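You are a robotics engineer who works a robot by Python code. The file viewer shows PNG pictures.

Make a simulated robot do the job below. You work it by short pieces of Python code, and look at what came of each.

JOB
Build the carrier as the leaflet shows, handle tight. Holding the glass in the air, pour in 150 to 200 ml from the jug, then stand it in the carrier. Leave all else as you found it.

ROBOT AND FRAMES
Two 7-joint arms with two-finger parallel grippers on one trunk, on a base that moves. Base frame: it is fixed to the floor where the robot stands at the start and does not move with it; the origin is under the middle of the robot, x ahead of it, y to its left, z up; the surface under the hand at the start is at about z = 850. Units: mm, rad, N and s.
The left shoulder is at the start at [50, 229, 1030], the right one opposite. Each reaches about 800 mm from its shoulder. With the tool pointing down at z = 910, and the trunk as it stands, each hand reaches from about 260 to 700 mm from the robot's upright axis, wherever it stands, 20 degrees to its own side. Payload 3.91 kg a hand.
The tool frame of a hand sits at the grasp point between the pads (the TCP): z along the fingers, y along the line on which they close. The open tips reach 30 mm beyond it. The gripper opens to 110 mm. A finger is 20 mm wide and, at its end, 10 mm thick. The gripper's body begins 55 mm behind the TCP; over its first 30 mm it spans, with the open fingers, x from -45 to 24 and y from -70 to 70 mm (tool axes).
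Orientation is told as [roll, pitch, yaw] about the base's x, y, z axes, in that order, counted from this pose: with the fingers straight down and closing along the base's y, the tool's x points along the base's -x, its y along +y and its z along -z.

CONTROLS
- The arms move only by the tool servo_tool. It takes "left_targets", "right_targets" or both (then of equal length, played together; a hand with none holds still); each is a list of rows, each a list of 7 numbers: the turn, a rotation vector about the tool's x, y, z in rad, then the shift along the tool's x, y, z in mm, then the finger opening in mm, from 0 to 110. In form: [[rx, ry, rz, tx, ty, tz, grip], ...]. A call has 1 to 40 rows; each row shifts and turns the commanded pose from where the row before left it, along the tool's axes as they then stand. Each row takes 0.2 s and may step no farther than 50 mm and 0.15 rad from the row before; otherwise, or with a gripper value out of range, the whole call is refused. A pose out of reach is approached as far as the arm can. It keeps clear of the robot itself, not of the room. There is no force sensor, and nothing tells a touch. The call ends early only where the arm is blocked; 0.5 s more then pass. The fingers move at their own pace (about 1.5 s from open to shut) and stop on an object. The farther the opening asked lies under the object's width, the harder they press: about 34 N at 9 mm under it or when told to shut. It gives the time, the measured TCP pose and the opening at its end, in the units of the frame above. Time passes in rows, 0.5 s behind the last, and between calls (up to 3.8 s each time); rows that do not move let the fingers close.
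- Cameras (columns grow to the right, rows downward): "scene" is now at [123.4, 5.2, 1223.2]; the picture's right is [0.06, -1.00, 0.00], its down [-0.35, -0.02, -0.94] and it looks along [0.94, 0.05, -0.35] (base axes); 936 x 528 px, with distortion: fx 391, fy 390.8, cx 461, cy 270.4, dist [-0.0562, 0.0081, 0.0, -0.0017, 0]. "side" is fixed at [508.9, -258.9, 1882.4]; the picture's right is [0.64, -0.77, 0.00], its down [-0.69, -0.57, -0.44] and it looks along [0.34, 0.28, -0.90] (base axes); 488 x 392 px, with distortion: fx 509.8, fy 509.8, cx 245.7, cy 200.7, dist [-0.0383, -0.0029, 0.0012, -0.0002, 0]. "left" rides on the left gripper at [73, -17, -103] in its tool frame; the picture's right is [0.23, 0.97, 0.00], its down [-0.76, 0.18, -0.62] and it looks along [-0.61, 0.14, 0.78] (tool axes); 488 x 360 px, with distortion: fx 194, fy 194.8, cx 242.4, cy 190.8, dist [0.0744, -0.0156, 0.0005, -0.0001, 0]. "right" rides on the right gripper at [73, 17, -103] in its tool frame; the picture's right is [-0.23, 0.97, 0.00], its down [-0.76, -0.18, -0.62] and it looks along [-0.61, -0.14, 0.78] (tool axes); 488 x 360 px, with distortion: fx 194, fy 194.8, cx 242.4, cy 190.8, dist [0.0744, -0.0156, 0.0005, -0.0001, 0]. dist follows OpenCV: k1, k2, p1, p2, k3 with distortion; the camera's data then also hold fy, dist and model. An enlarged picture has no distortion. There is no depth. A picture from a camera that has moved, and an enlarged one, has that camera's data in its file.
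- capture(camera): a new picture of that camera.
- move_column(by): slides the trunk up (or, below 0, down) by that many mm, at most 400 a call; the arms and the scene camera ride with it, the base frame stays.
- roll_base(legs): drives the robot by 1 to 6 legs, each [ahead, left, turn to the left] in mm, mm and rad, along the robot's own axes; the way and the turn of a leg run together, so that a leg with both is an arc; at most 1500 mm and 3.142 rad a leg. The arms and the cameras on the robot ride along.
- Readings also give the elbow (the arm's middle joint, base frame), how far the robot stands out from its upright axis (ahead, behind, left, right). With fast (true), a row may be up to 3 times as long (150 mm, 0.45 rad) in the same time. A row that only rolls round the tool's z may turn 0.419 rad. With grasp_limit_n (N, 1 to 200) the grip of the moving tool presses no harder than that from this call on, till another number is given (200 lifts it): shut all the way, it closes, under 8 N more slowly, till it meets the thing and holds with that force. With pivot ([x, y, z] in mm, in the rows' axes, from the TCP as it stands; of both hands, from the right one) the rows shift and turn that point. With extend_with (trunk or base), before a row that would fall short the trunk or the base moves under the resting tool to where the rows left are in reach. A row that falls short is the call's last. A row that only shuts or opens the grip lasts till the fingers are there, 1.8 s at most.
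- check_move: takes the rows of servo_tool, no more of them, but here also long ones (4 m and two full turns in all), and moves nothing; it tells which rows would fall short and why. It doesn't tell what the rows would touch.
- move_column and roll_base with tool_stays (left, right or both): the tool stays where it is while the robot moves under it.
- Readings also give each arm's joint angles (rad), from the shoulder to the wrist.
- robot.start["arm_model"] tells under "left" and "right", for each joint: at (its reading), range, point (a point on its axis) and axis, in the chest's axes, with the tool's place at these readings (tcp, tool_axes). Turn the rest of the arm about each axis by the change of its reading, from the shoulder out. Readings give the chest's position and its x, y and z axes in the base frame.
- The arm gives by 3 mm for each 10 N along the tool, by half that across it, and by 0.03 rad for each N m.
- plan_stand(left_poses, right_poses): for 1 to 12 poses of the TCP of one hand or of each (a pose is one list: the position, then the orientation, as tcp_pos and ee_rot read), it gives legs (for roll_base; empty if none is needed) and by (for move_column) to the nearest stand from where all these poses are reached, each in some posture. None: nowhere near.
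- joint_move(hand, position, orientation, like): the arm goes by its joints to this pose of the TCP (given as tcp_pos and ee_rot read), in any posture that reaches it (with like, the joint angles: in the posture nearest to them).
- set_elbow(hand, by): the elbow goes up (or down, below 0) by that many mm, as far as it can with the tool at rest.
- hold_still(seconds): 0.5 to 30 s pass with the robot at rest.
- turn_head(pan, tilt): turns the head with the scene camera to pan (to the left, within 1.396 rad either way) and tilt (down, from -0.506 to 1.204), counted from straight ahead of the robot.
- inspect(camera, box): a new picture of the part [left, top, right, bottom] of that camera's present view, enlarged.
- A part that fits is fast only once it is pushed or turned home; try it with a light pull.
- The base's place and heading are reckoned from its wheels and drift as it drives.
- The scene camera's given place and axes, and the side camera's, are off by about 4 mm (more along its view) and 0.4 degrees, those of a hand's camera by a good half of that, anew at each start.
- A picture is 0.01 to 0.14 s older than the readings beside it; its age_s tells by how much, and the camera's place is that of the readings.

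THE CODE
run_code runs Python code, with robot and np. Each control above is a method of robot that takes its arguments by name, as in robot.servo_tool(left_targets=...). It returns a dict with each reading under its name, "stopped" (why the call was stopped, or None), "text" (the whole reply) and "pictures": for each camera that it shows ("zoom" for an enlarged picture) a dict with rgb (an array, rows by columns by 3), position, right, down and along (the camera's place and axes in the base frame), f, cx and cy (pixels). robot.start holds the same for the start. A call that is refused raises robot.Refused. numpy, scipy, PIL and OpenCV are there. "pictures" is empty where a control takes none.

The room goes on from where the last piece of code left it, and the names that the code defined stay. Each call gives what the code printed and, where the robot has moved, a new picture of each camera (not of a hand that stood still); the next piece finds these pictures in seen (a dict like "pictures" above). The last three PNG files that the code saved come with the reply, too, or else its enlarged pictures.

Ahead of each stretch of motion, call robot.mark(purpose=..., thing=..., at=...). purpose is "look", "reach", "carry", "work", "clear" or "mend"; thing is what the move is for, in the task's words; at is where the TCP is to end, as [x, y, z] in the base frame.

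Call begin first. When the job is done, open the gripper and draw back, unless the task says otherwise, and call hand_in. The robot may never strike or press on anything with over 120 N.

Request:
begin()

```text
The code runs in /workdir/runs/start0.
clock: 0.0
left_tcp_pos: [467.9, 112.7, 1050.8]
left_ee_rot: [0.001, 0.0, 0.001]
left_grip_width: 109.7
left_joint angles: [1.937, 0.463, -1.417, 1.456, -1.265, 1.913, -2.07]
left_elbow: [316.0, 349.5, 1134.7]
right_tcp_pos: [402.8, -304.1, 1045.2]
right_ee_rot: [0.0, 0.0, 0.002]
right_grip_width: 110.0
right_joint angles: [-0.332, 2.332, 0.572, 1.78, -0.853, 1.531, -2.599]
right_elbow: [139.3, -445.9, 1232.5]
trunk travel left (down, up): [-250.0, 253.0]
robot x, y, heading: [-1.3, 1.9, -0.002]
stands out: [514.0, 295.0, 416.0, 521.0]
chest position: [0.7, -0.1, 1030.4]
chest axes: [[1.0, 0.0, 0.0], [0.0, 1.0, 0.0], [0.0, 0.0, 1.0]]
head pan, tilt: [0.056, 0.354]
at 0 s; pictures: scene, right, left, side
```

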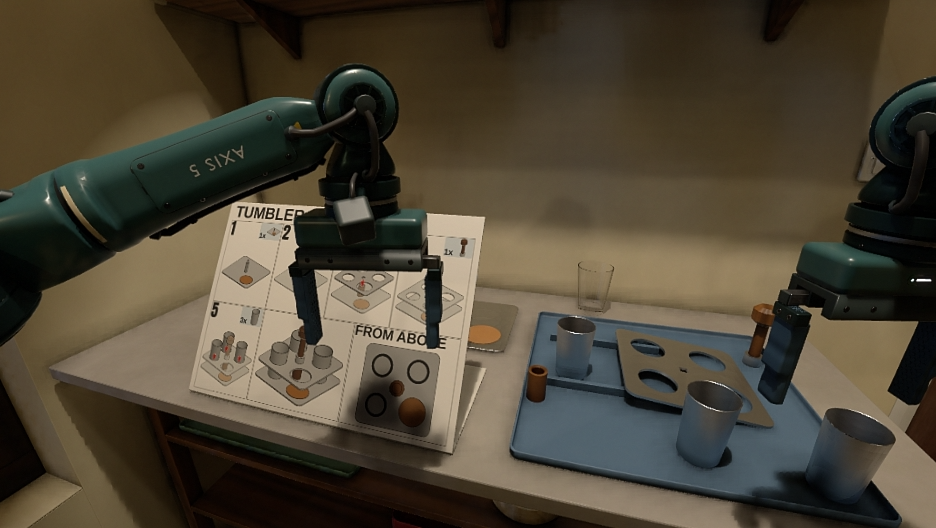

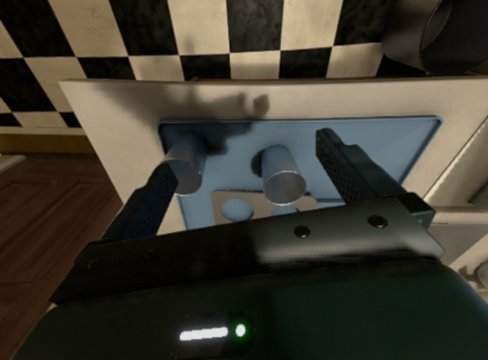

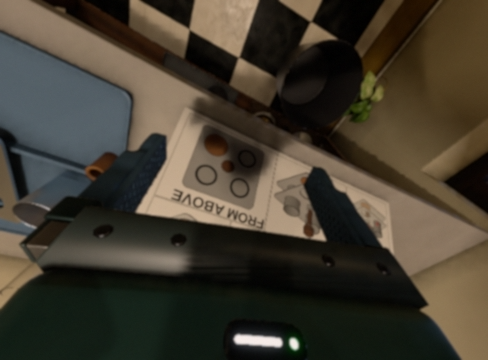

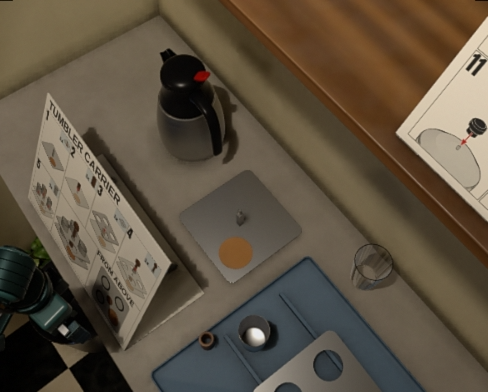

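```python
from PIL import Image
import cv2, json
def save(p,name):
    Image.fromarray(p['rgb']).save(name)
print(robot.start.keys())
print(json.dumps(robot.start['arm_model'],default=lambda x: x.tolist())[:4000])
r=robot.inspect(camera='scene',box=[180,190,500,460]); save(r['pictures']['zoom'],'a.png')
print({k:v for k,v in r['pictures']['zoom'].items() if k!='rgb'}, r['pictures']['zoom']['rgb'].shape)
r=robot.inspect(camera='side',box=[10,80,190,360]); save(r['pictures']['zoom'],'b.png')
r=robot.inspect(camera='side',box=[130,30,320,300]); save(r['pictures']['zoom'],'c.png')
```

```text
dict_keys(['stopped', 'text', 'clock', 'left_tcp_pos', 'left_ee_rot', 'left_grip_width', 'left_joint angles', 'left_elbow', 'right_tcp_pos', 'right_ee_rot', 'right_grip_width', 'right_joint angles', 'right_elbow', 'trunk travel left (down, up)', 'robot x, y, heading', 'stands out', 'chest position', 'chest axes', 'head pan, tilt', 'pictures', 'arm_model'])
{"left": {"at": [1.93662, 0.46338, -1.41703, 1.45543, -1.26536, 1.91306, -2.06944], "range": [[-1.15192, 2.96706], [-0.40143, 2.56563], [-2.56563, 2.56563], [0.03491, 2.51327], [-2.86234, 2.86234], [-2.00713, 2.00713], [-3.00197, 3.00197]], "point": [[50.0, 164.6, 0.0], [50.0, 229.0, 0.0], [127.7, 270.6, 29.8], [316.1, 349.9, 105.2], [375.2, 281.4, 143.1], [467.3, 112.8, 211.7], [467.3, 112.8, 156.7]], "axis": [[0.0, -1.0, 0.0], [-0.3578, 0.0, 0.9338], [-0.8354, -0.4469, -0.32], [0.4175, -0.137, -0.8983], [-0.4515, 0.8267, -0.3359], [0.8777, 0.4793, 0.0], [-0.0001, 0.0003, 1.0]], "slides": [false, false, false, false, false, false, false], "tcp": [467.3, 112.7, 21.7], "tool_axes": [[-1.0, -0.0012, -0.0001], [-0.0012, 1.0, -0.0003], [0.0001, -0.0003, -1.0]]}, "right": {"at": [-0.33231, 2.33106, 0.57282, 1.78076, -0.85277, 1.52996, -2.59845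], "range": [[-1.15192, 2.96706], [-0.40143, 2.56563], [-2.56563, 2.56563], [0.03491, 2.51327], [-2.86234, 2.86234], [-2.00713, 2.00713], [-3.00197, 3.00197]], "point": [[50.0, -164.6, 0.0], [50.0, -229.0, 0.0], [70.9, -296.4, 60.6], [138.1, -446.2, 203.9], [228.5, -409.2, 213.1], [403.0, -303.9, 204.8], [403.0, -303.9, 149.8]], "axis": [[0.0, -1.0, 0.0], [-0.9453, 0.0, 0.3261], [0.2248, -0.7247, 0.6514], [-0.3137, 0.5791, 0.7525], [0.8554, 0.5163, -0.0408], [-0.5168, 0.8561, 0.0], [0.0, 0.0001, -1.0]], "slides": [false, false, false, false, false, false, false], "tcp": [403.0, -303.9, 14.8], "tool_axes": [[-1.0, 0.0, 0.0], [0.0, 1.0, 0.0001], [0.0, 0.0001, -1.0]]}}
{'position': array([ 123.4,    5.2, 1223.2]), 'right': array([ 0.0556, -0.9985,  0.    ]), 'down': array([-0.3461, -0.0193, -0.938 ]), 'along': array([ 0.9366,  0.0522, -0.3466]), 'f': 734.5, 'cx': 704.3, 'cy': 155.4, 'age_s': 0.021} (526, 936, 3)
at 0 s; pictures: a.png, b.png, c.png
```

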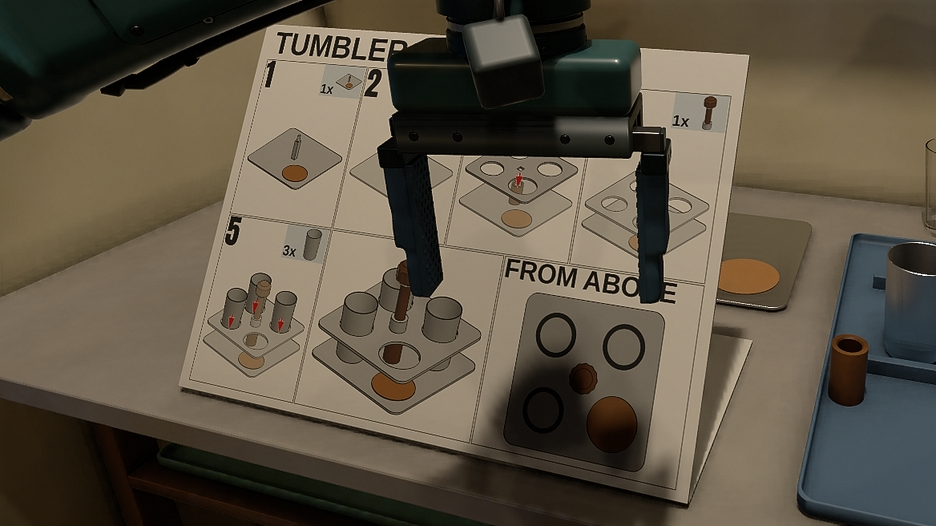

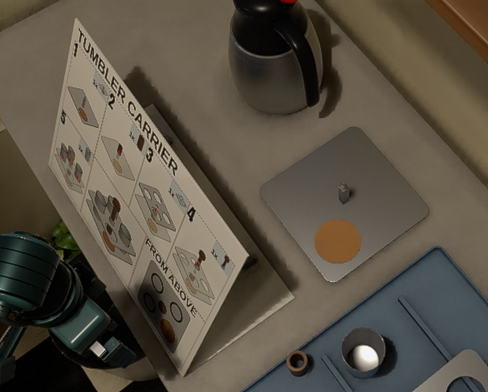

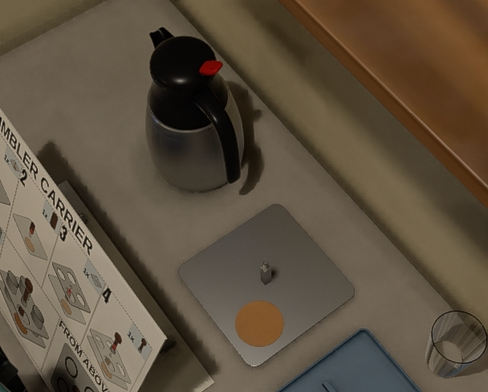

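```python
def zoom(cam,box,name,scale=1):
    r=robot.inspect(camera=cam,box=box); p=r['pictures']['zoom']
    im=Image.fromarray(p['rgb'])
    if scale!=1: im=im.resize((int(im.width*scale),int(im.height*scale)),Image.LANCZOS)
    im.save(name); return p
z1=zoom('side',[45,130,145,215],'a.png',2)
z2=zoom('side',[75,195,175,285],'b.png',2)
z3=zoom('side',[135,40,255,170],'c.png',2)
```

```text
at 0 s; pictures: a.png, b.png, c.png
```

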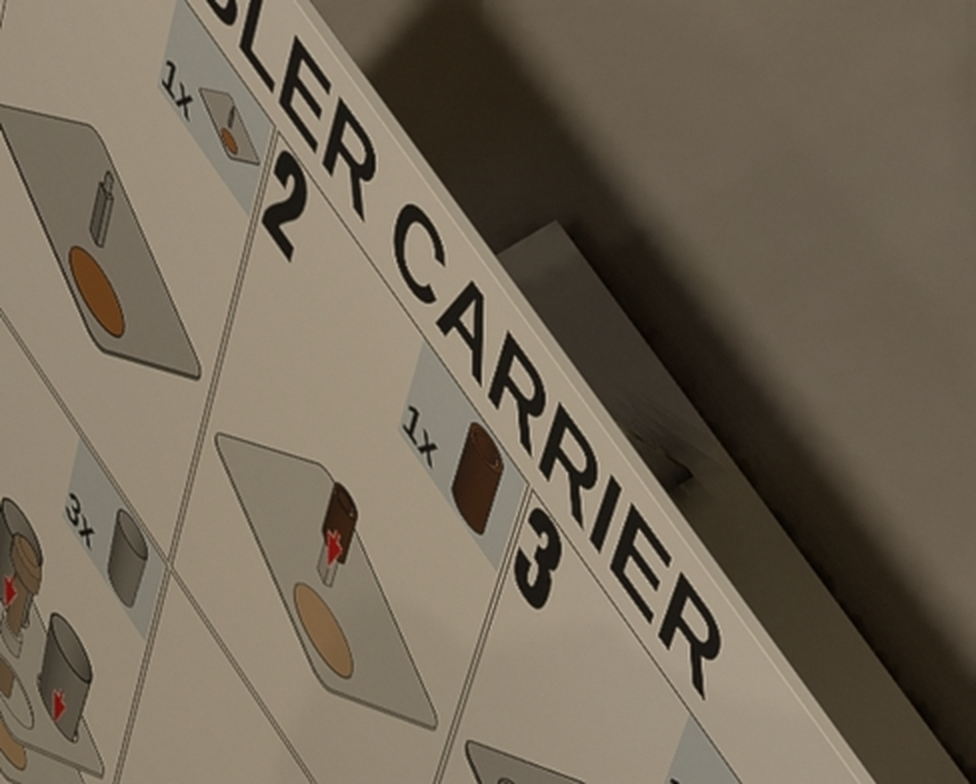

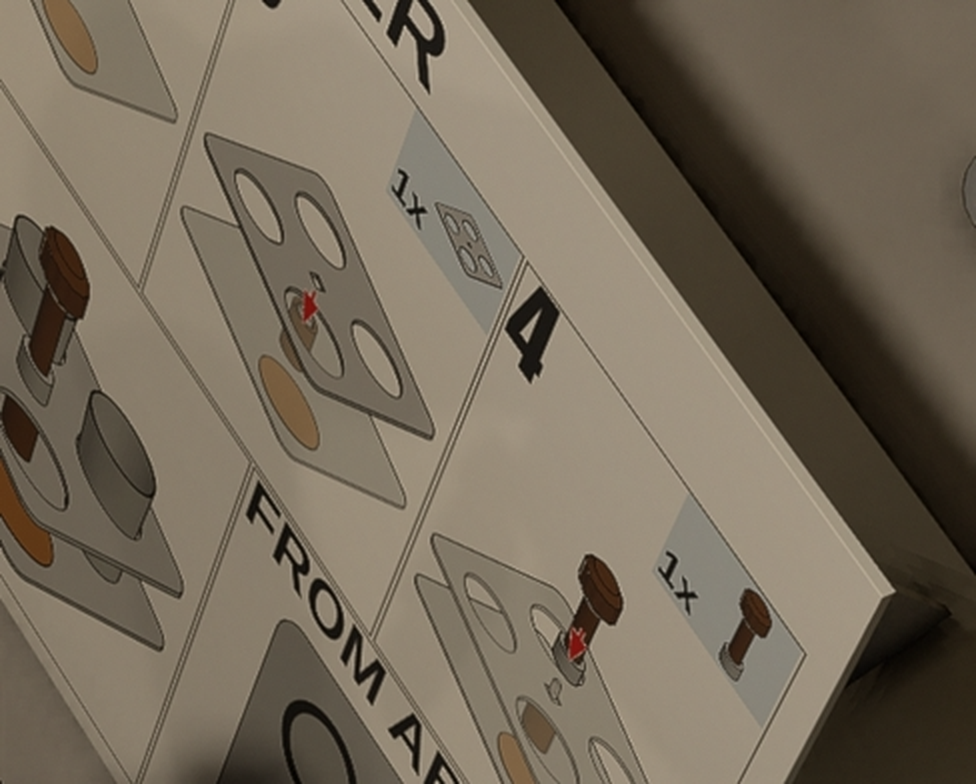

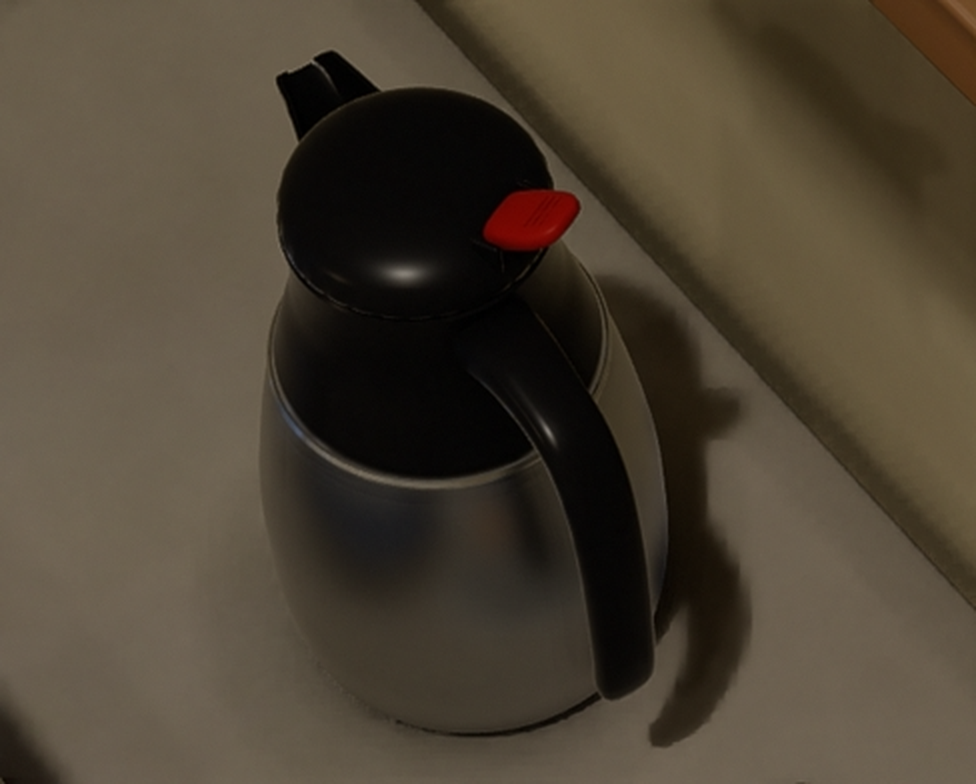

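```python
z4=zoom('scene',[500,240,800,480],'a.png')
z5=zoom('scene',[690,280,830,390],'b.png')
z6=zoom('side',[190,175,290,265],'c.png',2)
```

```text
at 0 s; pictures: a.png, b.png, c.png
```

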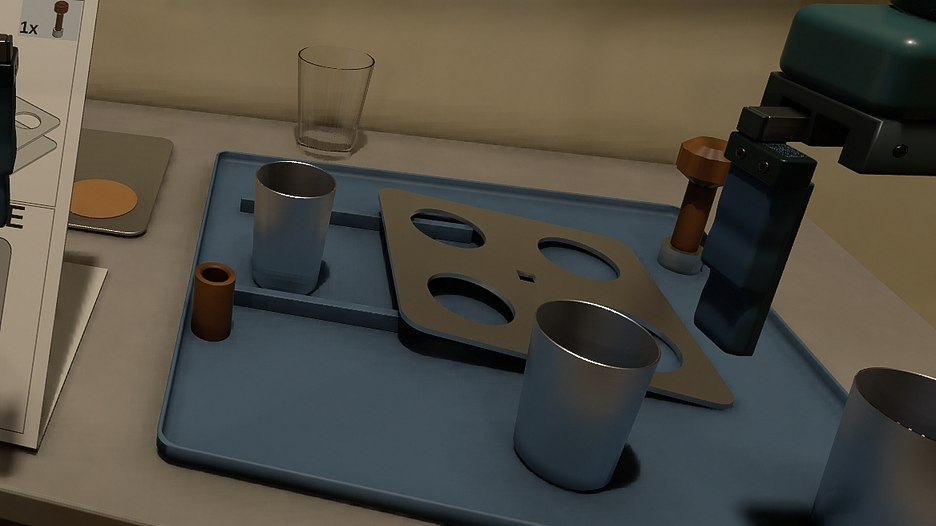

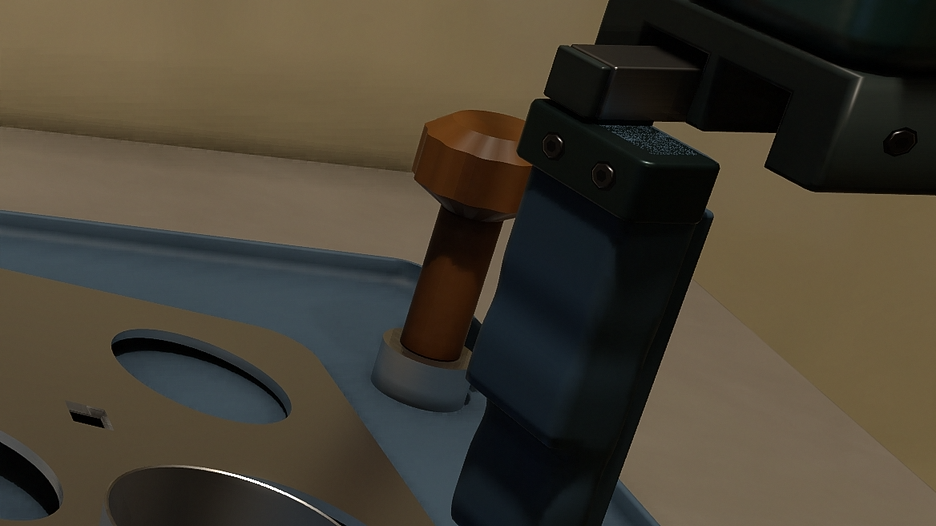

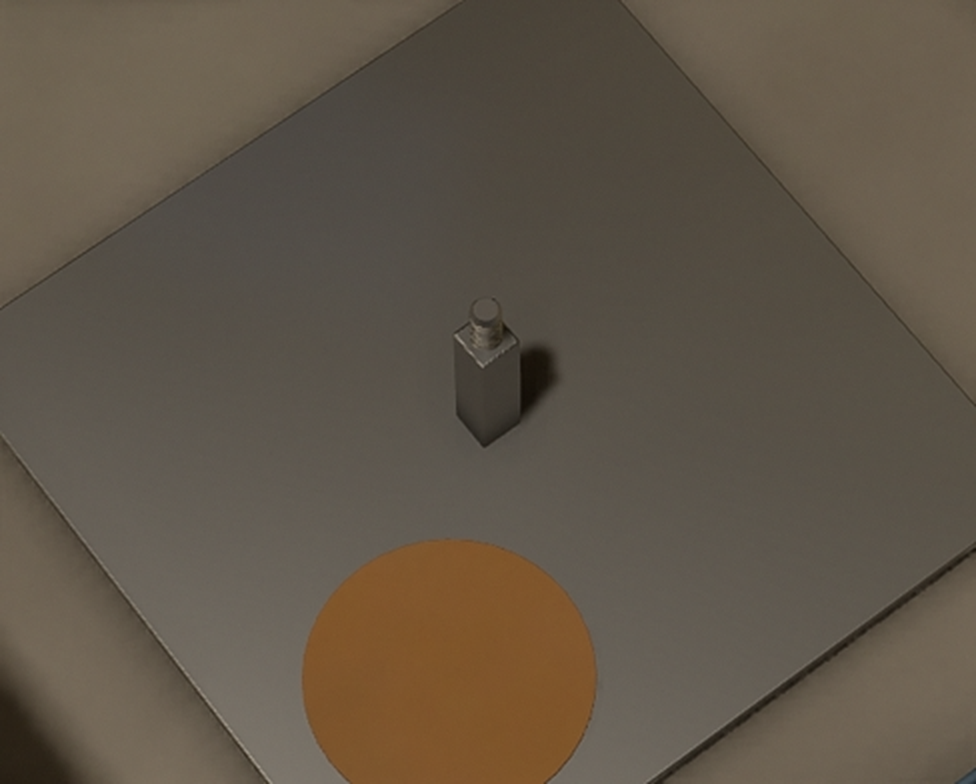

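```python
from scipy.spatial.transform import Rotation as Rot
np.set_printoptions(precision=1,suppress=True,linewidth=160)
S0=robot.start['pictures']
for k,v in S0.items(): print(k,{a:b for a,b in v.items() if a!='rgb'})
def camK(p):
    return np.array([[p['f'],0,p['cx']],[0,p.get('fy',p['f']),p['cy']],[0,0,1.]]), np.array(p.get('dist',[0,0,0,0,0]),float)
def camR(p):
    R=np.array([p['right'],p['down'],p['along']],float).T
    U,_,Vt=np.linalg.svd(R); return U@Vt
def ray(p,uv):
    K,D=camK(p)
    n=cv2.undistortPointsIter(np.array(uv,float).reshape(-1,1,2),K,D,None,None,(3,100,1e-9)).reshape(-1,2)
    d=np.c_[n,np.ones(len(n))]@camR(p).T
    d/=np.linalg.norm(d,axis=1)[:,None]
    return d if np.ndim(uv)>1 else d[0]
def onz(p,uv,z):
    d=ray(p,uv); o=np.array(p['position'],float)
    t=(z-o[2])/d[...,2]
    return o+d*np.asarray(t)[...,None]
def proj(p,X):
    K,D=camK(p); X=np.array(X,float)
    Xc=(X.reshape(-1,3)-p['position'])@camR(p)
    uv=cv2.projectPoints(Xc,np.zeros(3),np.zeros(3),K,D)[0].reshape(-1,2)
    return uv if X.ndim>1 else uv[0]
def tri(*obs):
    A=np.zeros((3,3));b=np.zeros(3)
    for p,uv in obs:
        d=ray(p,uv);M=np.eye(3)-np.outer(d,d);A+=M;b+=M@np.array(p['position'],float)
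    X=np.linalg.solve(A,b)
    return X,[float(np.linalg.norm(np.cross(X-p['position'],ray(p,uv)))) for p,uv in obs]
sc,sd=S0['scene'],S0['side']
print('cork',tri((sc,(483,333)),(sd,(235.5,253))))
print('sleeve top',tri((sc,(537.5,370)),(sd,(206.5,339))))
print('tumbler1 top',tri((sc,(576,326)),(sd,(254,332))))
print('glass top',tri((sc,(596,266)),(sd,(373,262))))
print('tray corner',tri((sc,(541,313)),(sd,(307,258))))
for n,uv in dict(b1=(247,168),b2=(304,231),b3=(231,285),b4=(178,215),post=(240,223),jugfoot=(193,140),lf1=(124,349),lf2=(203,294),corner=(160,15)).items(): print(n,onz(sd,uv,852))
for n,uv in dict(tl=(50,370),tf=(500,500),tum2=(700,452),tum3=(835,482),handle=(752,361),tc=(511,455),lf=(190,390),lf2=(453,452)).items(): print(n,onz(sc,uv,852))
```

```text
scene {'position': array([ 123.4,    5.2, 1223.2]), 'right': array([ 0.1, -1. ,  0. ]), 'down': array([-0.3, -0. , -0.9]), 'along': array([ 0.9,  0.1, -0.3]), 'f': 391.0, 'cx': 461.0, 'cy': 270.4, 'fy': 390.8, 'dist': array([-0.1,  0. ,  0. , -0. ,  0. ]), 'model': 'radial', 'age_s': 0.021}
right {'position': array([ 329.5, -286.4, 1146.8]), 'right': array([ 0.2,  1. , -0. ]), 'down': array([ 0.8, -0.2,  0.6]), 'along': array([ 0.6, -0.1, -0.8]), 'f': 194.0, 'cx': 242.4, 'cy': 190.8, 'fy': 194.8, 'dist': array([ 0.1, -0. ,  0. , -0. ,  0. ]), 'model': 'radial', 'age_s': 0.03}
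left {'position': array([ 394.2,   94. , 1154. ]), 'right': array([-0.2,  1. , -0. ]), 'down': array([0.8, 0.2, 0.6]), 'along': array([ 0.6,  0.1, -0.8]), 'f': 194.0, 'cx': 242.4, 'cy': 190.8, 'fy': 194.8, 'dist': array([ 0.1, -0. ,  0. , -0. ,  0. ]), 'model': 'radial', 'age_s': 0.025}
side {'position': array([ 508.9, -258.9, 1882.4]), 'right': array([ 0.6, -0.8,  0. ]), 'down': array([-0.7, -0.6, -0.4]), 'along': array([ 0.3,  0.3, -0.9]), 'f': 509.8, 'cx': 245.7, 'cy': 200.7, 'fy': 509.8, 'dist': array([-0., -0.,  0., -0.,  0.]), 'model': 'radial', 'age_s': 0.027}
cork (array([784.5,  -1. , 851.1]), [0.8602017892289628, 0.860201789228985])
sleeve top (array([605.3, -80.4, 893. ]), [1.6987471451577123, 1.6987471451577927])
tumbler1 top (array([ 667.3, -145.7,  932.8]), [2.4901770658146263, 2.4901770658147497])
glass top (array([ 915.6, -240.5,  945.4]), [1.8796354364570886, 1.8796354364572305])
tray corner (array([ 873.4, -124.7,  852.2]), [2.142276141832903, 2.1422761418328076])
b1 [960.6 112.1 852. ]
b2 [918.5 -84.5 852. ]
b3 [724.2 -40.4 852. ]
b4 [770.8 153.6 852. ]
post [843.8  35.4 852. ]
jugfoot [937.4 260.3 852. ]
lf1 [489.5  37.7 852. ]
lf2 [672.7  -8.4 852. ]
corner [1180.7  605.3  852. ]
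tl [606.9 720.7 852. ]
tf [423.5 -20.  852. ]
tum2 [ 497.9 -269.4  852. ]
tum3 [ 454. -405.  852.]
handle [ 704.9 -464.8  852. ]
tc [486.3 -35.4 852. ]
lf [578.8 443.1 852. ]
lf2 [487.5  35.1 852. ]
at 0 s; pictures: none, as the robot has not moved
```

```python
zj=zoom('side',[148,42,228,106],'a.png',2)
zg=zoom('side',[335,232,415,296],'b.png',2)
zf=zoom('scene',[0,330,600,528],'c.png',1.5)
```

```text
at 0 s; pictures: a.png, b.png, c.png
```

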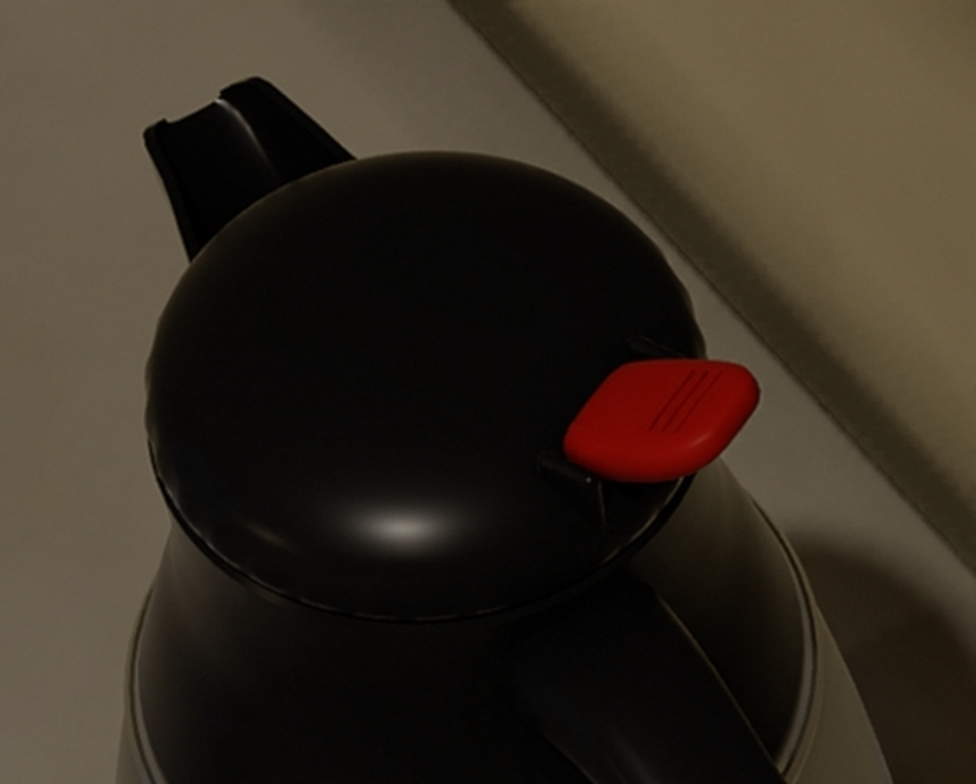

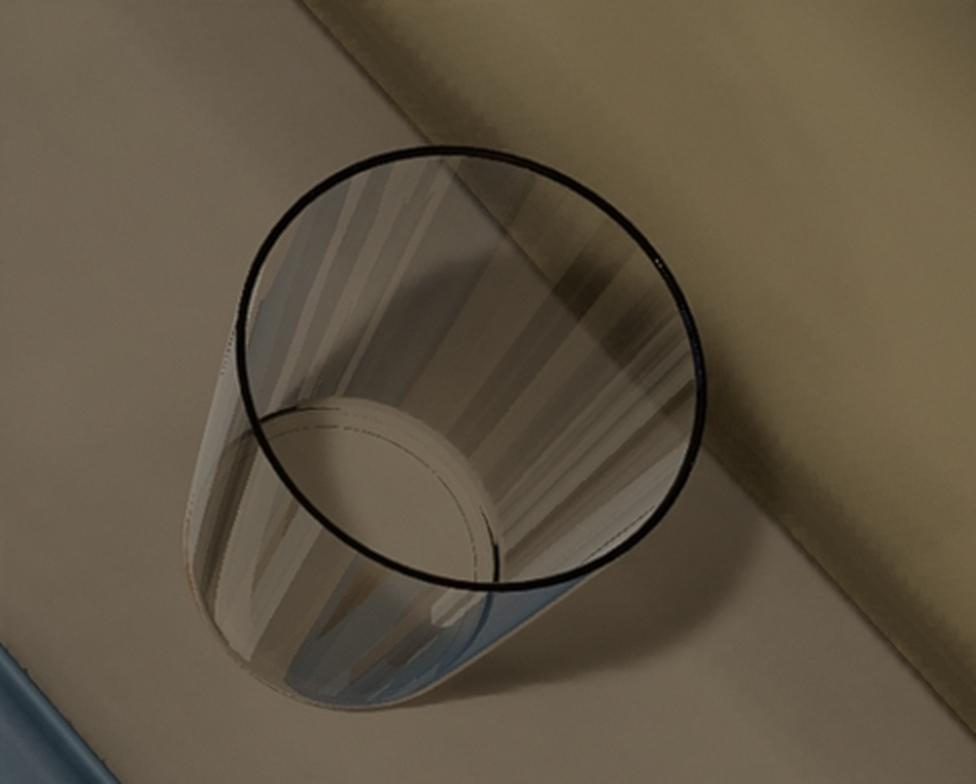

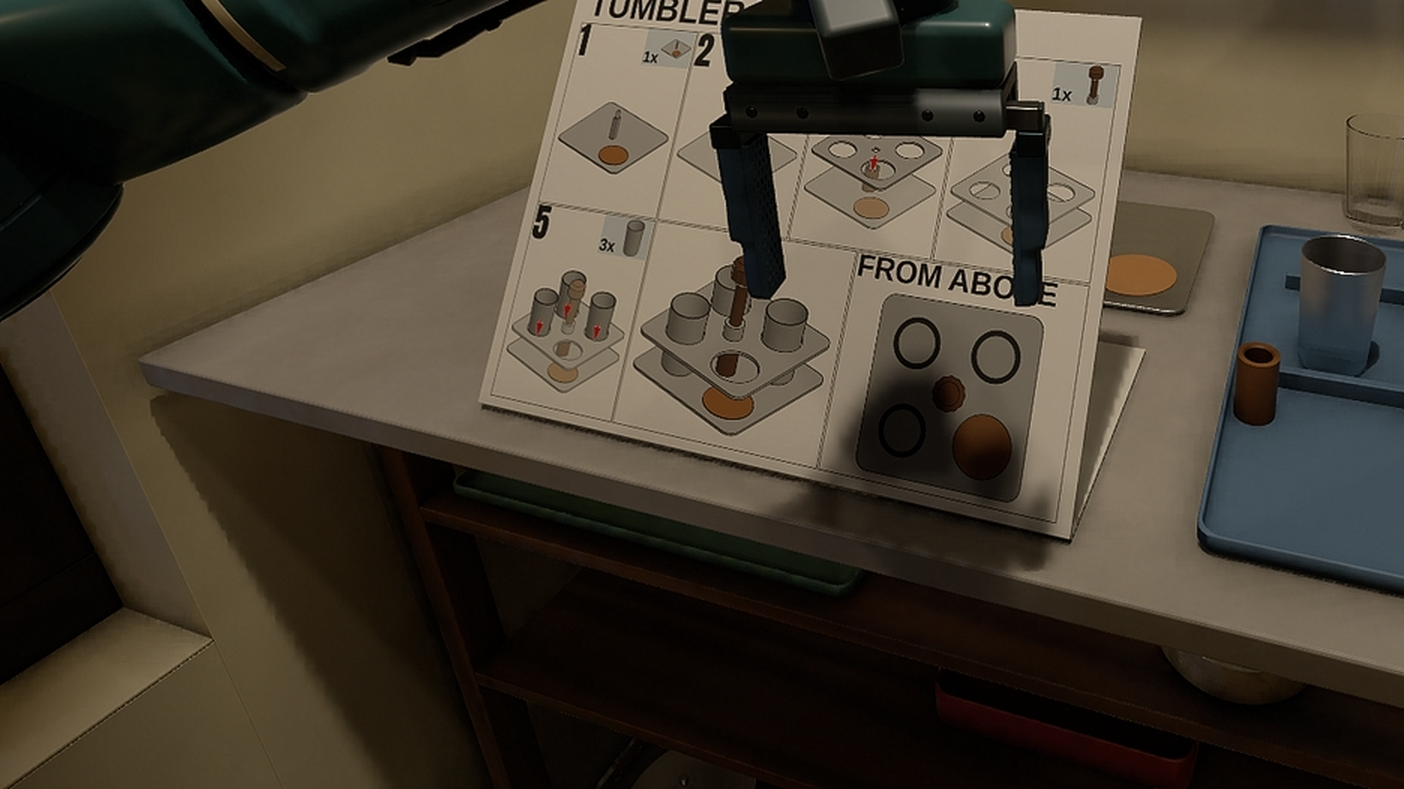

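```python
zr=zoom('right',[0,0,488,260],'a.png',2)
zl=zoom('left',[100,0,460,260],'b.png',2)
zl2=zoom('left',[170,110,290,240],'c.png',2)
```

```text
at 0 s; pictures: a.png, b.png, c.png
```

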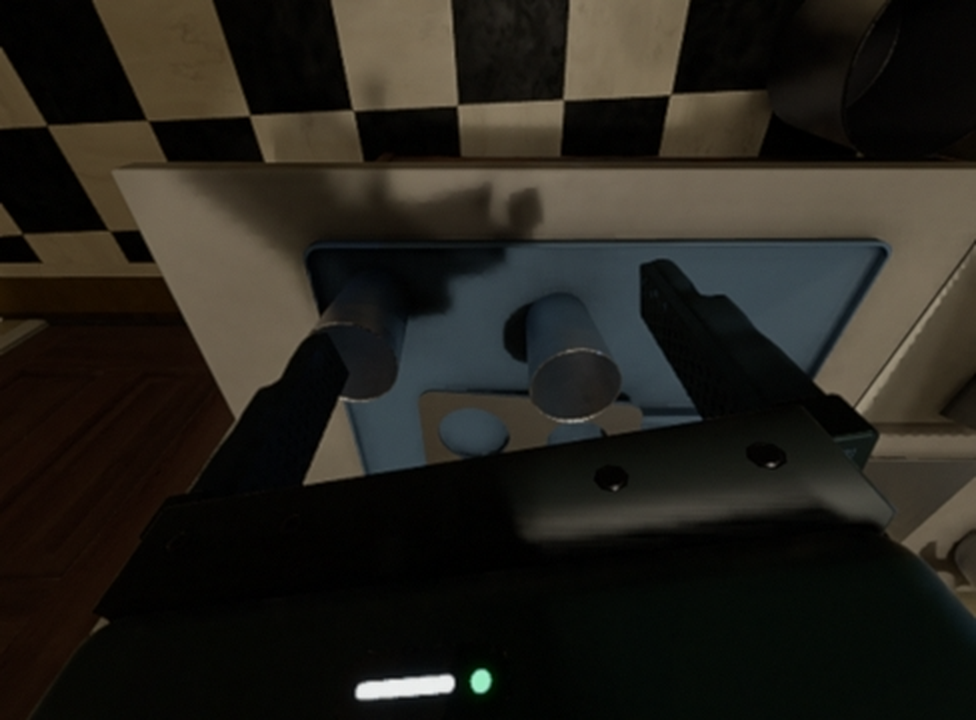

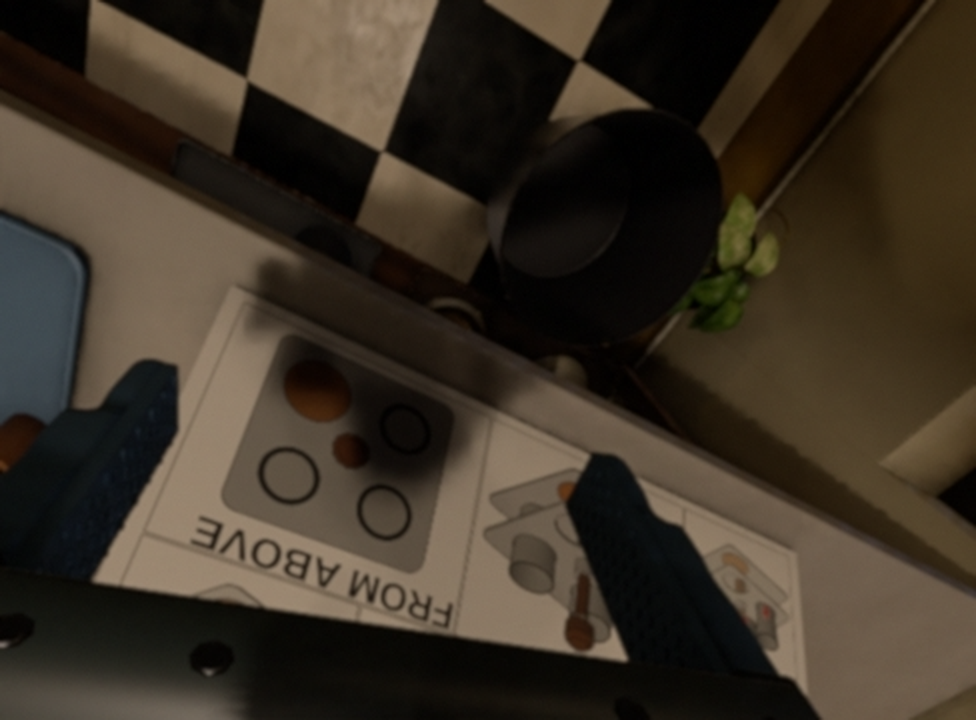

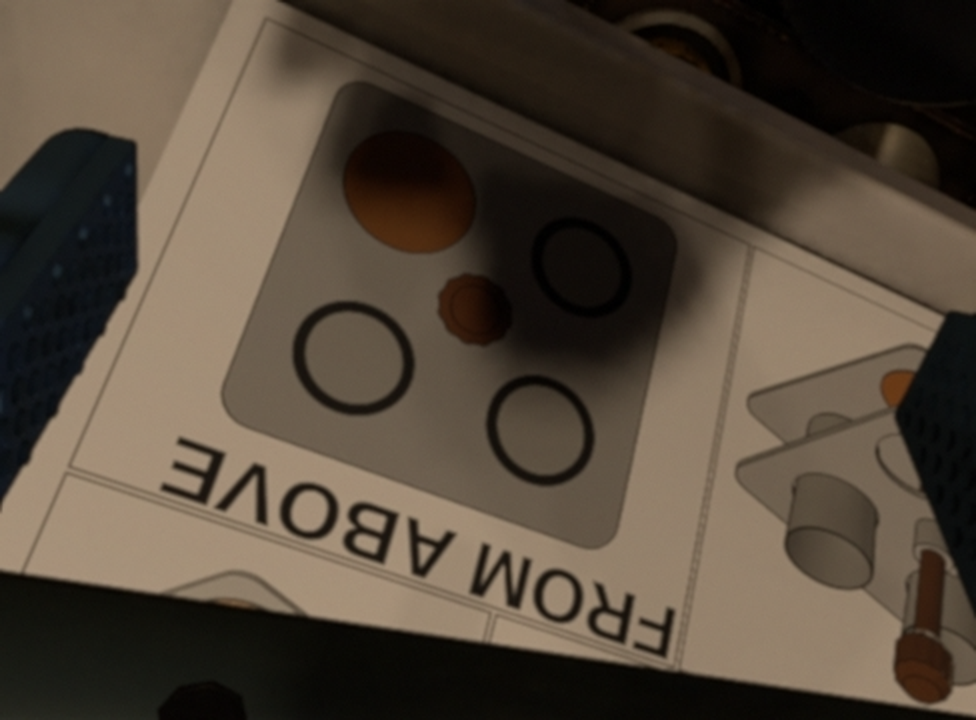

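```python
def gam(rgb,g=0.5): return (255*(rgb/255.)**g).astype(np.uint8)
Image.fromarray(gam(zj['rgb'],0.4)).resize((976,784),Image.LANCZOS).save('a.png')
def rect(p,z,x0,x1,y0,y1,s=2,g=0.7,grid=50):
    # top view: up = +x, left = +y
    xs=np.arange(x1,x0,-1/s); ys=np.arange(y1,y0,-1/s)
    X,Y=np.meshgrid(xs,ys,indexing='ij')
    Z=z(X,Y) if callable(z) else np.full_like(X,z)
    P=np.stack([X,Y,Z],-1)
    K,D=camK(p); Xc=(P-p['position'])@camR(p)
    xn=Xc[...,0]/Xc[...,2]; yn=Xc[...,1]/Xc[...,2]; r2=xn*xn+yn*yn
    k=1+D[0]*r2+D[1]*r2*r2
    u=K[0,0]*(xn*k+2*D[2]*xn*yn+D[3]*(r2+2*xn*xn))+K[0,2]; v=K[1,1]*(yn*k+D[2]*(r2+2*yn*yn)+2*D[3]*xn*yn)+K[1,2]
    im=cv2.remap(gam(p['rgb'],g),u.astype(np.float32),v.astype(np.float32),cv2.INTER_CUBIC)
    if grid:
        for x in np.arange(np.ceil(x0/grid)*grid,x1,grid):
            r=int((x1-x)*s); cv2.line(im,(0,r),(12,r),(0,255,0),1); cv2.putText(im,str(int(x)),(14,r+4),0,0.4,(0,255,0),1)
            for y in np.arange(np.ceil(y0/grid)*grid,y1,grid): cv2.drawMarker(im,(int((y1-y)*s),r),(0,255,0),0,5,1)
        for y in np.arange(np.ceil(y0/grid)*grid,y1,grid):
            c=int((y1-y)*s); cv2.putText(im,str(int(y)),(c-12,12),0,0.4,(0,255,0),1)
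    return im
Image.fromarray(rect(z4,862,430,900,-520,-30,s=2)).save('b.png')
Image.fromarray(rect(sd,853,430,1150,-400,450,s=1.2)).save('c.png')
print('bin', onz(S0['left'],(322,85),280), onz(S0['left'],(280,75),280),onz(S0['left'],(285,75),0))
print('table right corner',onz(S0['right'],(59,81),851),onz(S0['right'],(480,81),851))
print('leaflet top', tri((sc,(485,217)),(sd,(174,264))), tri((sc,(232,203)),(sd,(49,93))))
```

```text
bin [485.1 436.9 280. ] [489.1 264.1 280. ] [513.9 343.2   0. ]
table right corner [ 329.7 -530.5  851. ] [453.9  -5.1 851. ]
leaflet top (array([ 639.1,   -0.3, 1108.5]), [2.199327435216328, 2.1993274352163343]) (array([ 734.6,  416.2, 1107.3]), [1.439855775029325, 1.4398557750294334])
at 0 s; pictures: a.png, b.png, c.png
```

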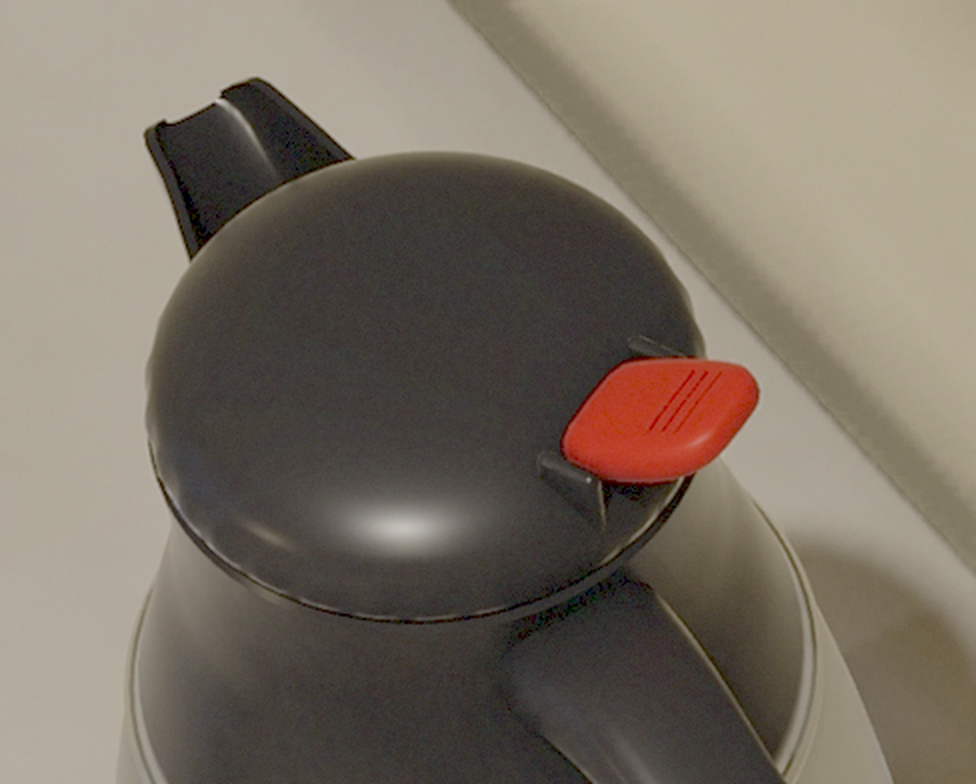

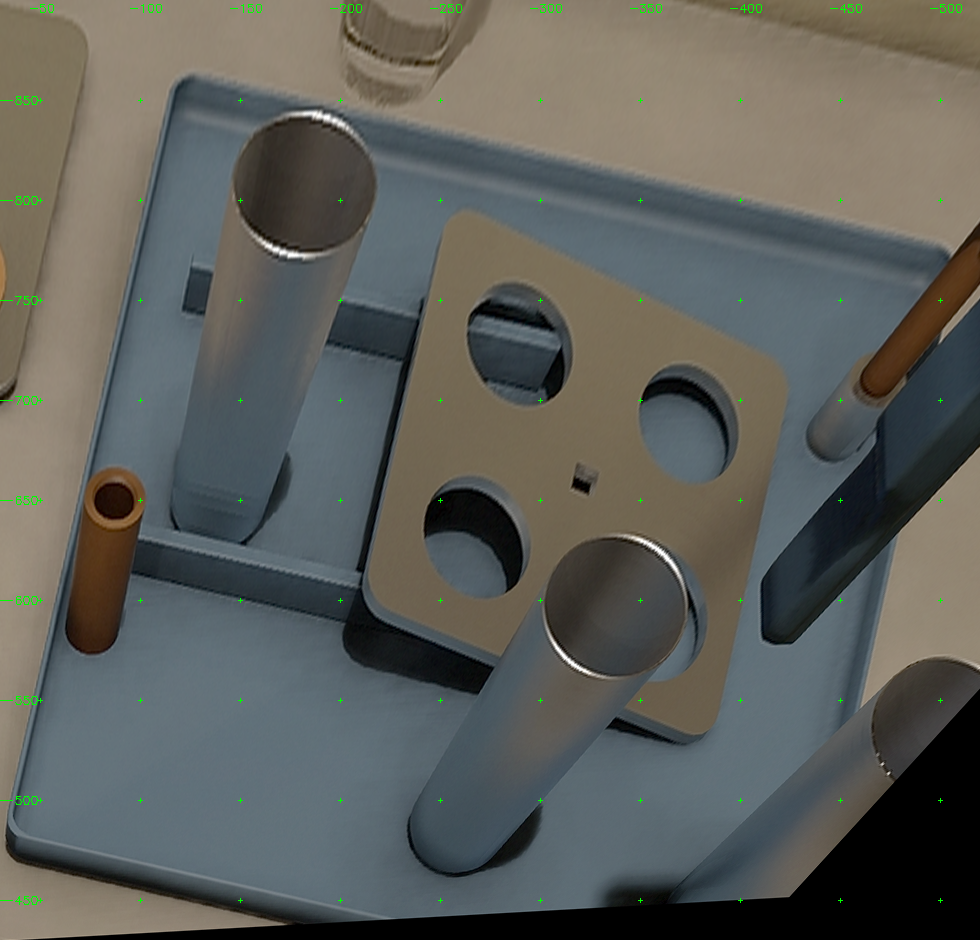

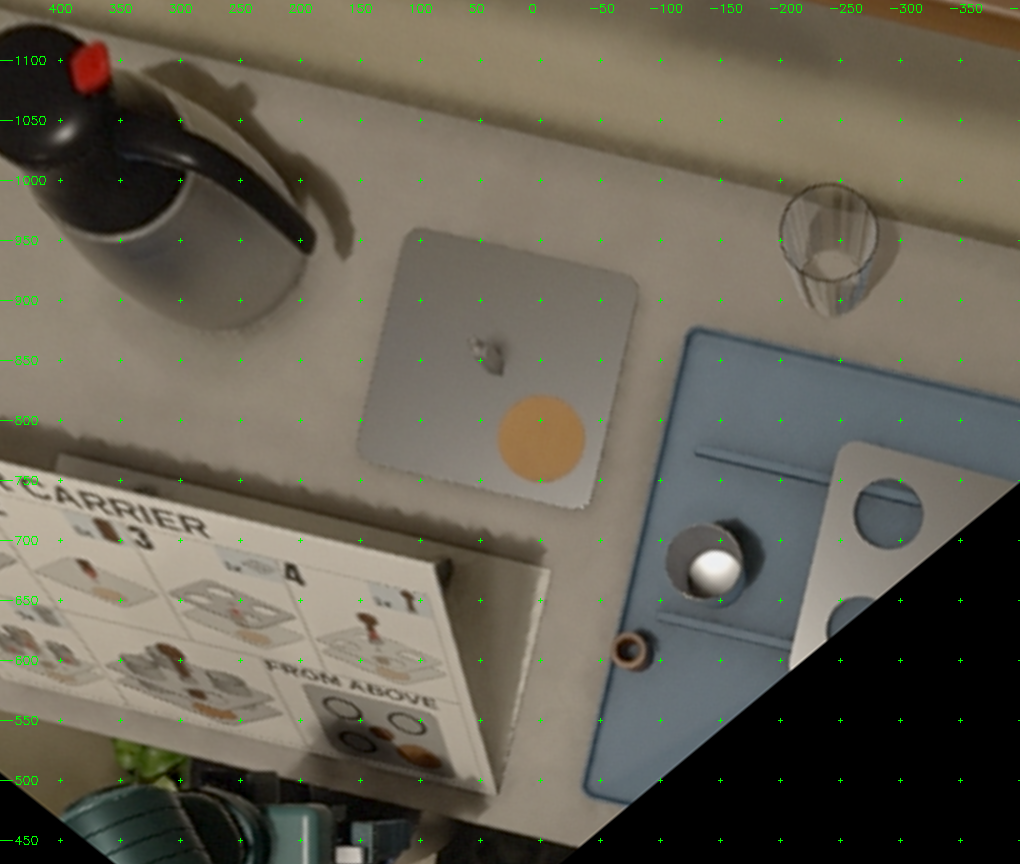

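```python
for z in [1040,1060,1080,1100]:
    print(z,'lid c',onz(zj,(425/2,385/2),z),'ears',onz(zj,(560/2,465/2),z),onz(zj,(650/2,348/2),z),'spout',onz(zj,(195/2,105/2),z),'hnd',onz(zj,(570/2,610/2),z-20))
Image.fromarray(rect(z3,1070,840,1030,150,380,s=4,g=0.45,grid=20)).save('a.png')
zp=zoom('side',[245,320,395,392],'b.png',2)
zrp=zoom('right',[190,140,340,240],'c.png',2)
```

```text
1040 lid c [ 967.8  293.7 1040. ] ears [ 969.8  264.  1040. ] [ 998.7  269.2 1040. ] spout [ 987.9  367.9 1040. ] hnd [ 958.4  253.8 1020. ]
1060 lid c [ 956.9  280.6 1060. ] ears [ 958.9  251.6 1060. ] [ 987.1  256.7 1060. ] spout [ 976.6  353.1 1060. ] hnd [ 948.   241.9 1040. ]
1080 lid c [ 946.   267.5 1080. ] ears [ 947.9  239.2 1080. ] [ 975.4  244.1 1080. ] spout [ 965.2  338.2 1080. ] hnd [ 937.6  230.  1060. ]
1100 lid c [ 935.1  254.4 1100. ] ears [ 937.   226.8 1100. ] [ 963.8  231.6 1100. ] spout [ 953.8  323.3 1100. ] hnd [ 927.1  218.2 1080. ]
at 0 s; pictures: a.png, b.png, c.png
```

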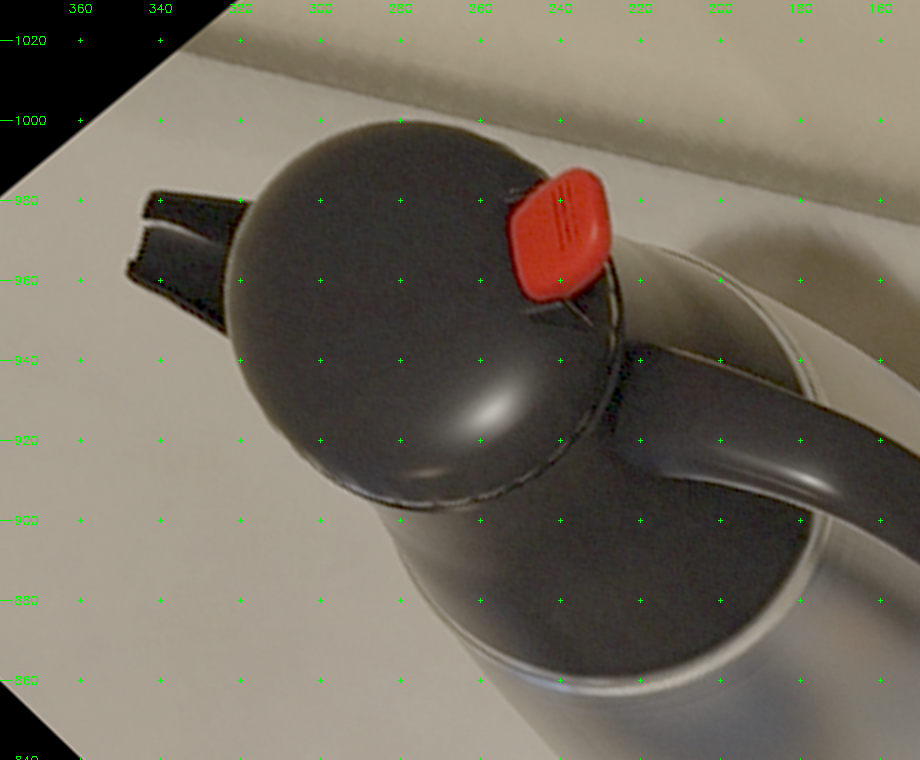

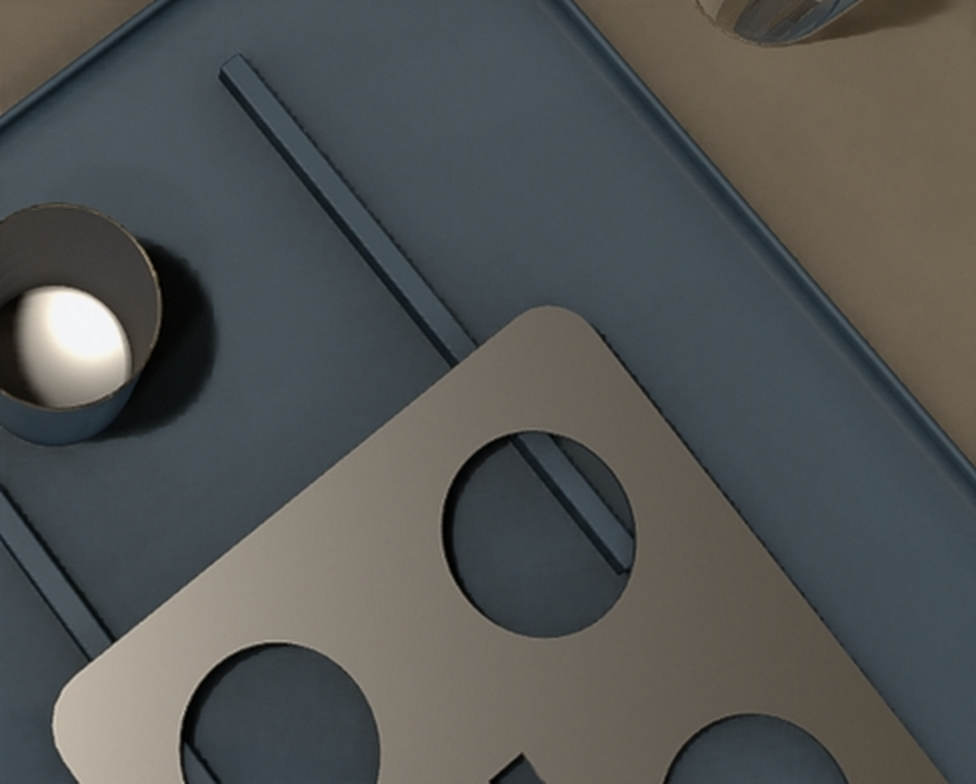

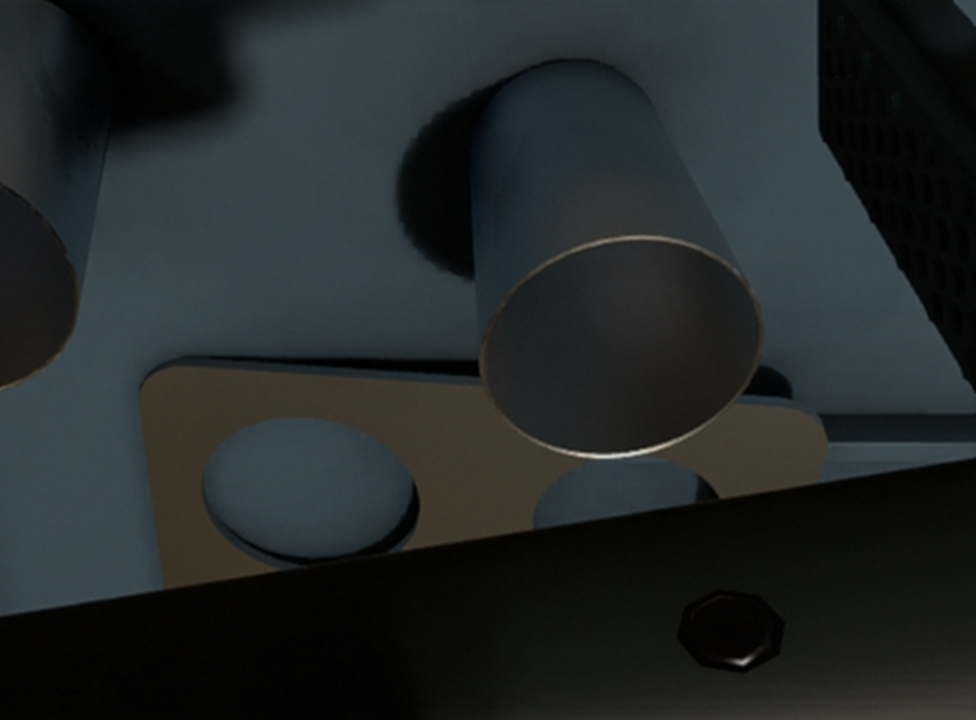

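```python
AM=robot.start['arm_model']
R0=np.diag([-1.,1,-1])
def eul2R(e): return Rot.from_euler('xyz',e).as_matrix()@R0
def R2eul(R): return Rot.from_matrix(R@R0.T).as_euler('xyz')
def Rz(a): return Rot.from_rotvec([0,0,a]).as_matrix()
def Ry(a): return Rot.from_rotvec([0,a,0]).as_matrix()
def Rx(a): return Rot.from_rotvec([a,0,0]).as_matrix()
d2r=np.pi/180
TA=-13.5*d2r
def T2B(p): return Rz(TA)@np.array(p,float)
def B2T(p): return Rz(-TA)@np.array(p,float)
def pose(p,R): return [float(x) for x in p]+[float(x) for x in R2eul(R)]
tests={
 'post':dict(right_poses=[pose([844,35,900],Rz(TA)@R0),pose([844,35,1000],Rz(TA)@R0)]),
 'post+handle':dict(right_poses=[pose([844,35,900],Rz(TA)@R0),pose([700,-462,940],Rz(TA)@R0)]),
 'glass top':dict(right_poses=[pose([915,-240,920],Rz(TA)@R0)]),
 'glass 30':dict(right_poses=[pose([915,-240,920],Rz(TA)@Ry(-60*d2r)@R0)]),
 'left jug':dict(left_poses=[pose([915,160,1020],Rz(TA+np.pi/2)@Ry(-30*d2r)@R0)]),
 'right jug':dict(right_poses=[pose([915,160,1020],Rz(TA+np.pi/2)@Ry(-50*d2r)@R0)]),
 'far':dict(right_poses=[pose(T2B([900,-100,920]),Rz(TA)@R0)]),
 'far2':dict(right_poses=[pose(T2B([1000,-100,920]),Rz(TA)@R0)]),
 'both post':dict(right_poses=[pose([844,35,980],Rz(TA)@R0)],left_poses=[pose([830,130,900],Rz(TA)@R0)]),
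}
for k,v in tests.items():
    try:
        r=robot.plan_stand(**v); print(k,r['text'])
    except Exception as e: print(k,'ERR',e)
```

```text
post legs: [[150.0, 0.0, 0.0], [0.0, 0.0, 1.047]]
by: 100.0
post+handle legs: [[225.0, 0.0, 0.0], [0.0, 0.0, 0.524]]
by: 0.0
glass top legs: [[225.0, -75.0, 0.0], [0.0, 0.0, 1.047]]
by: 0.0
glass 30 legs: [[225.0, 0.0, 0.0]]
by: 0.0
left jug legs: [[225.0, 0.0, 0.0], [0.0, 0.0, -1.047]]
by: 0.0
right jug legs: [[225.0, 0.0, 0.0], [0.0, 0.0, 1.047]]
by: 0.0
far legs: [[225.0, -75.0, 0.0], [0.0, 0.0, 0.524]]
by: 0.0
far2 legs: [[225.0, -75.0, 0.0], [0.0, 0.0, 1.047]]
by: 100.0
both post legs: None
by: None
at 0 s; pictures: scene, side
```

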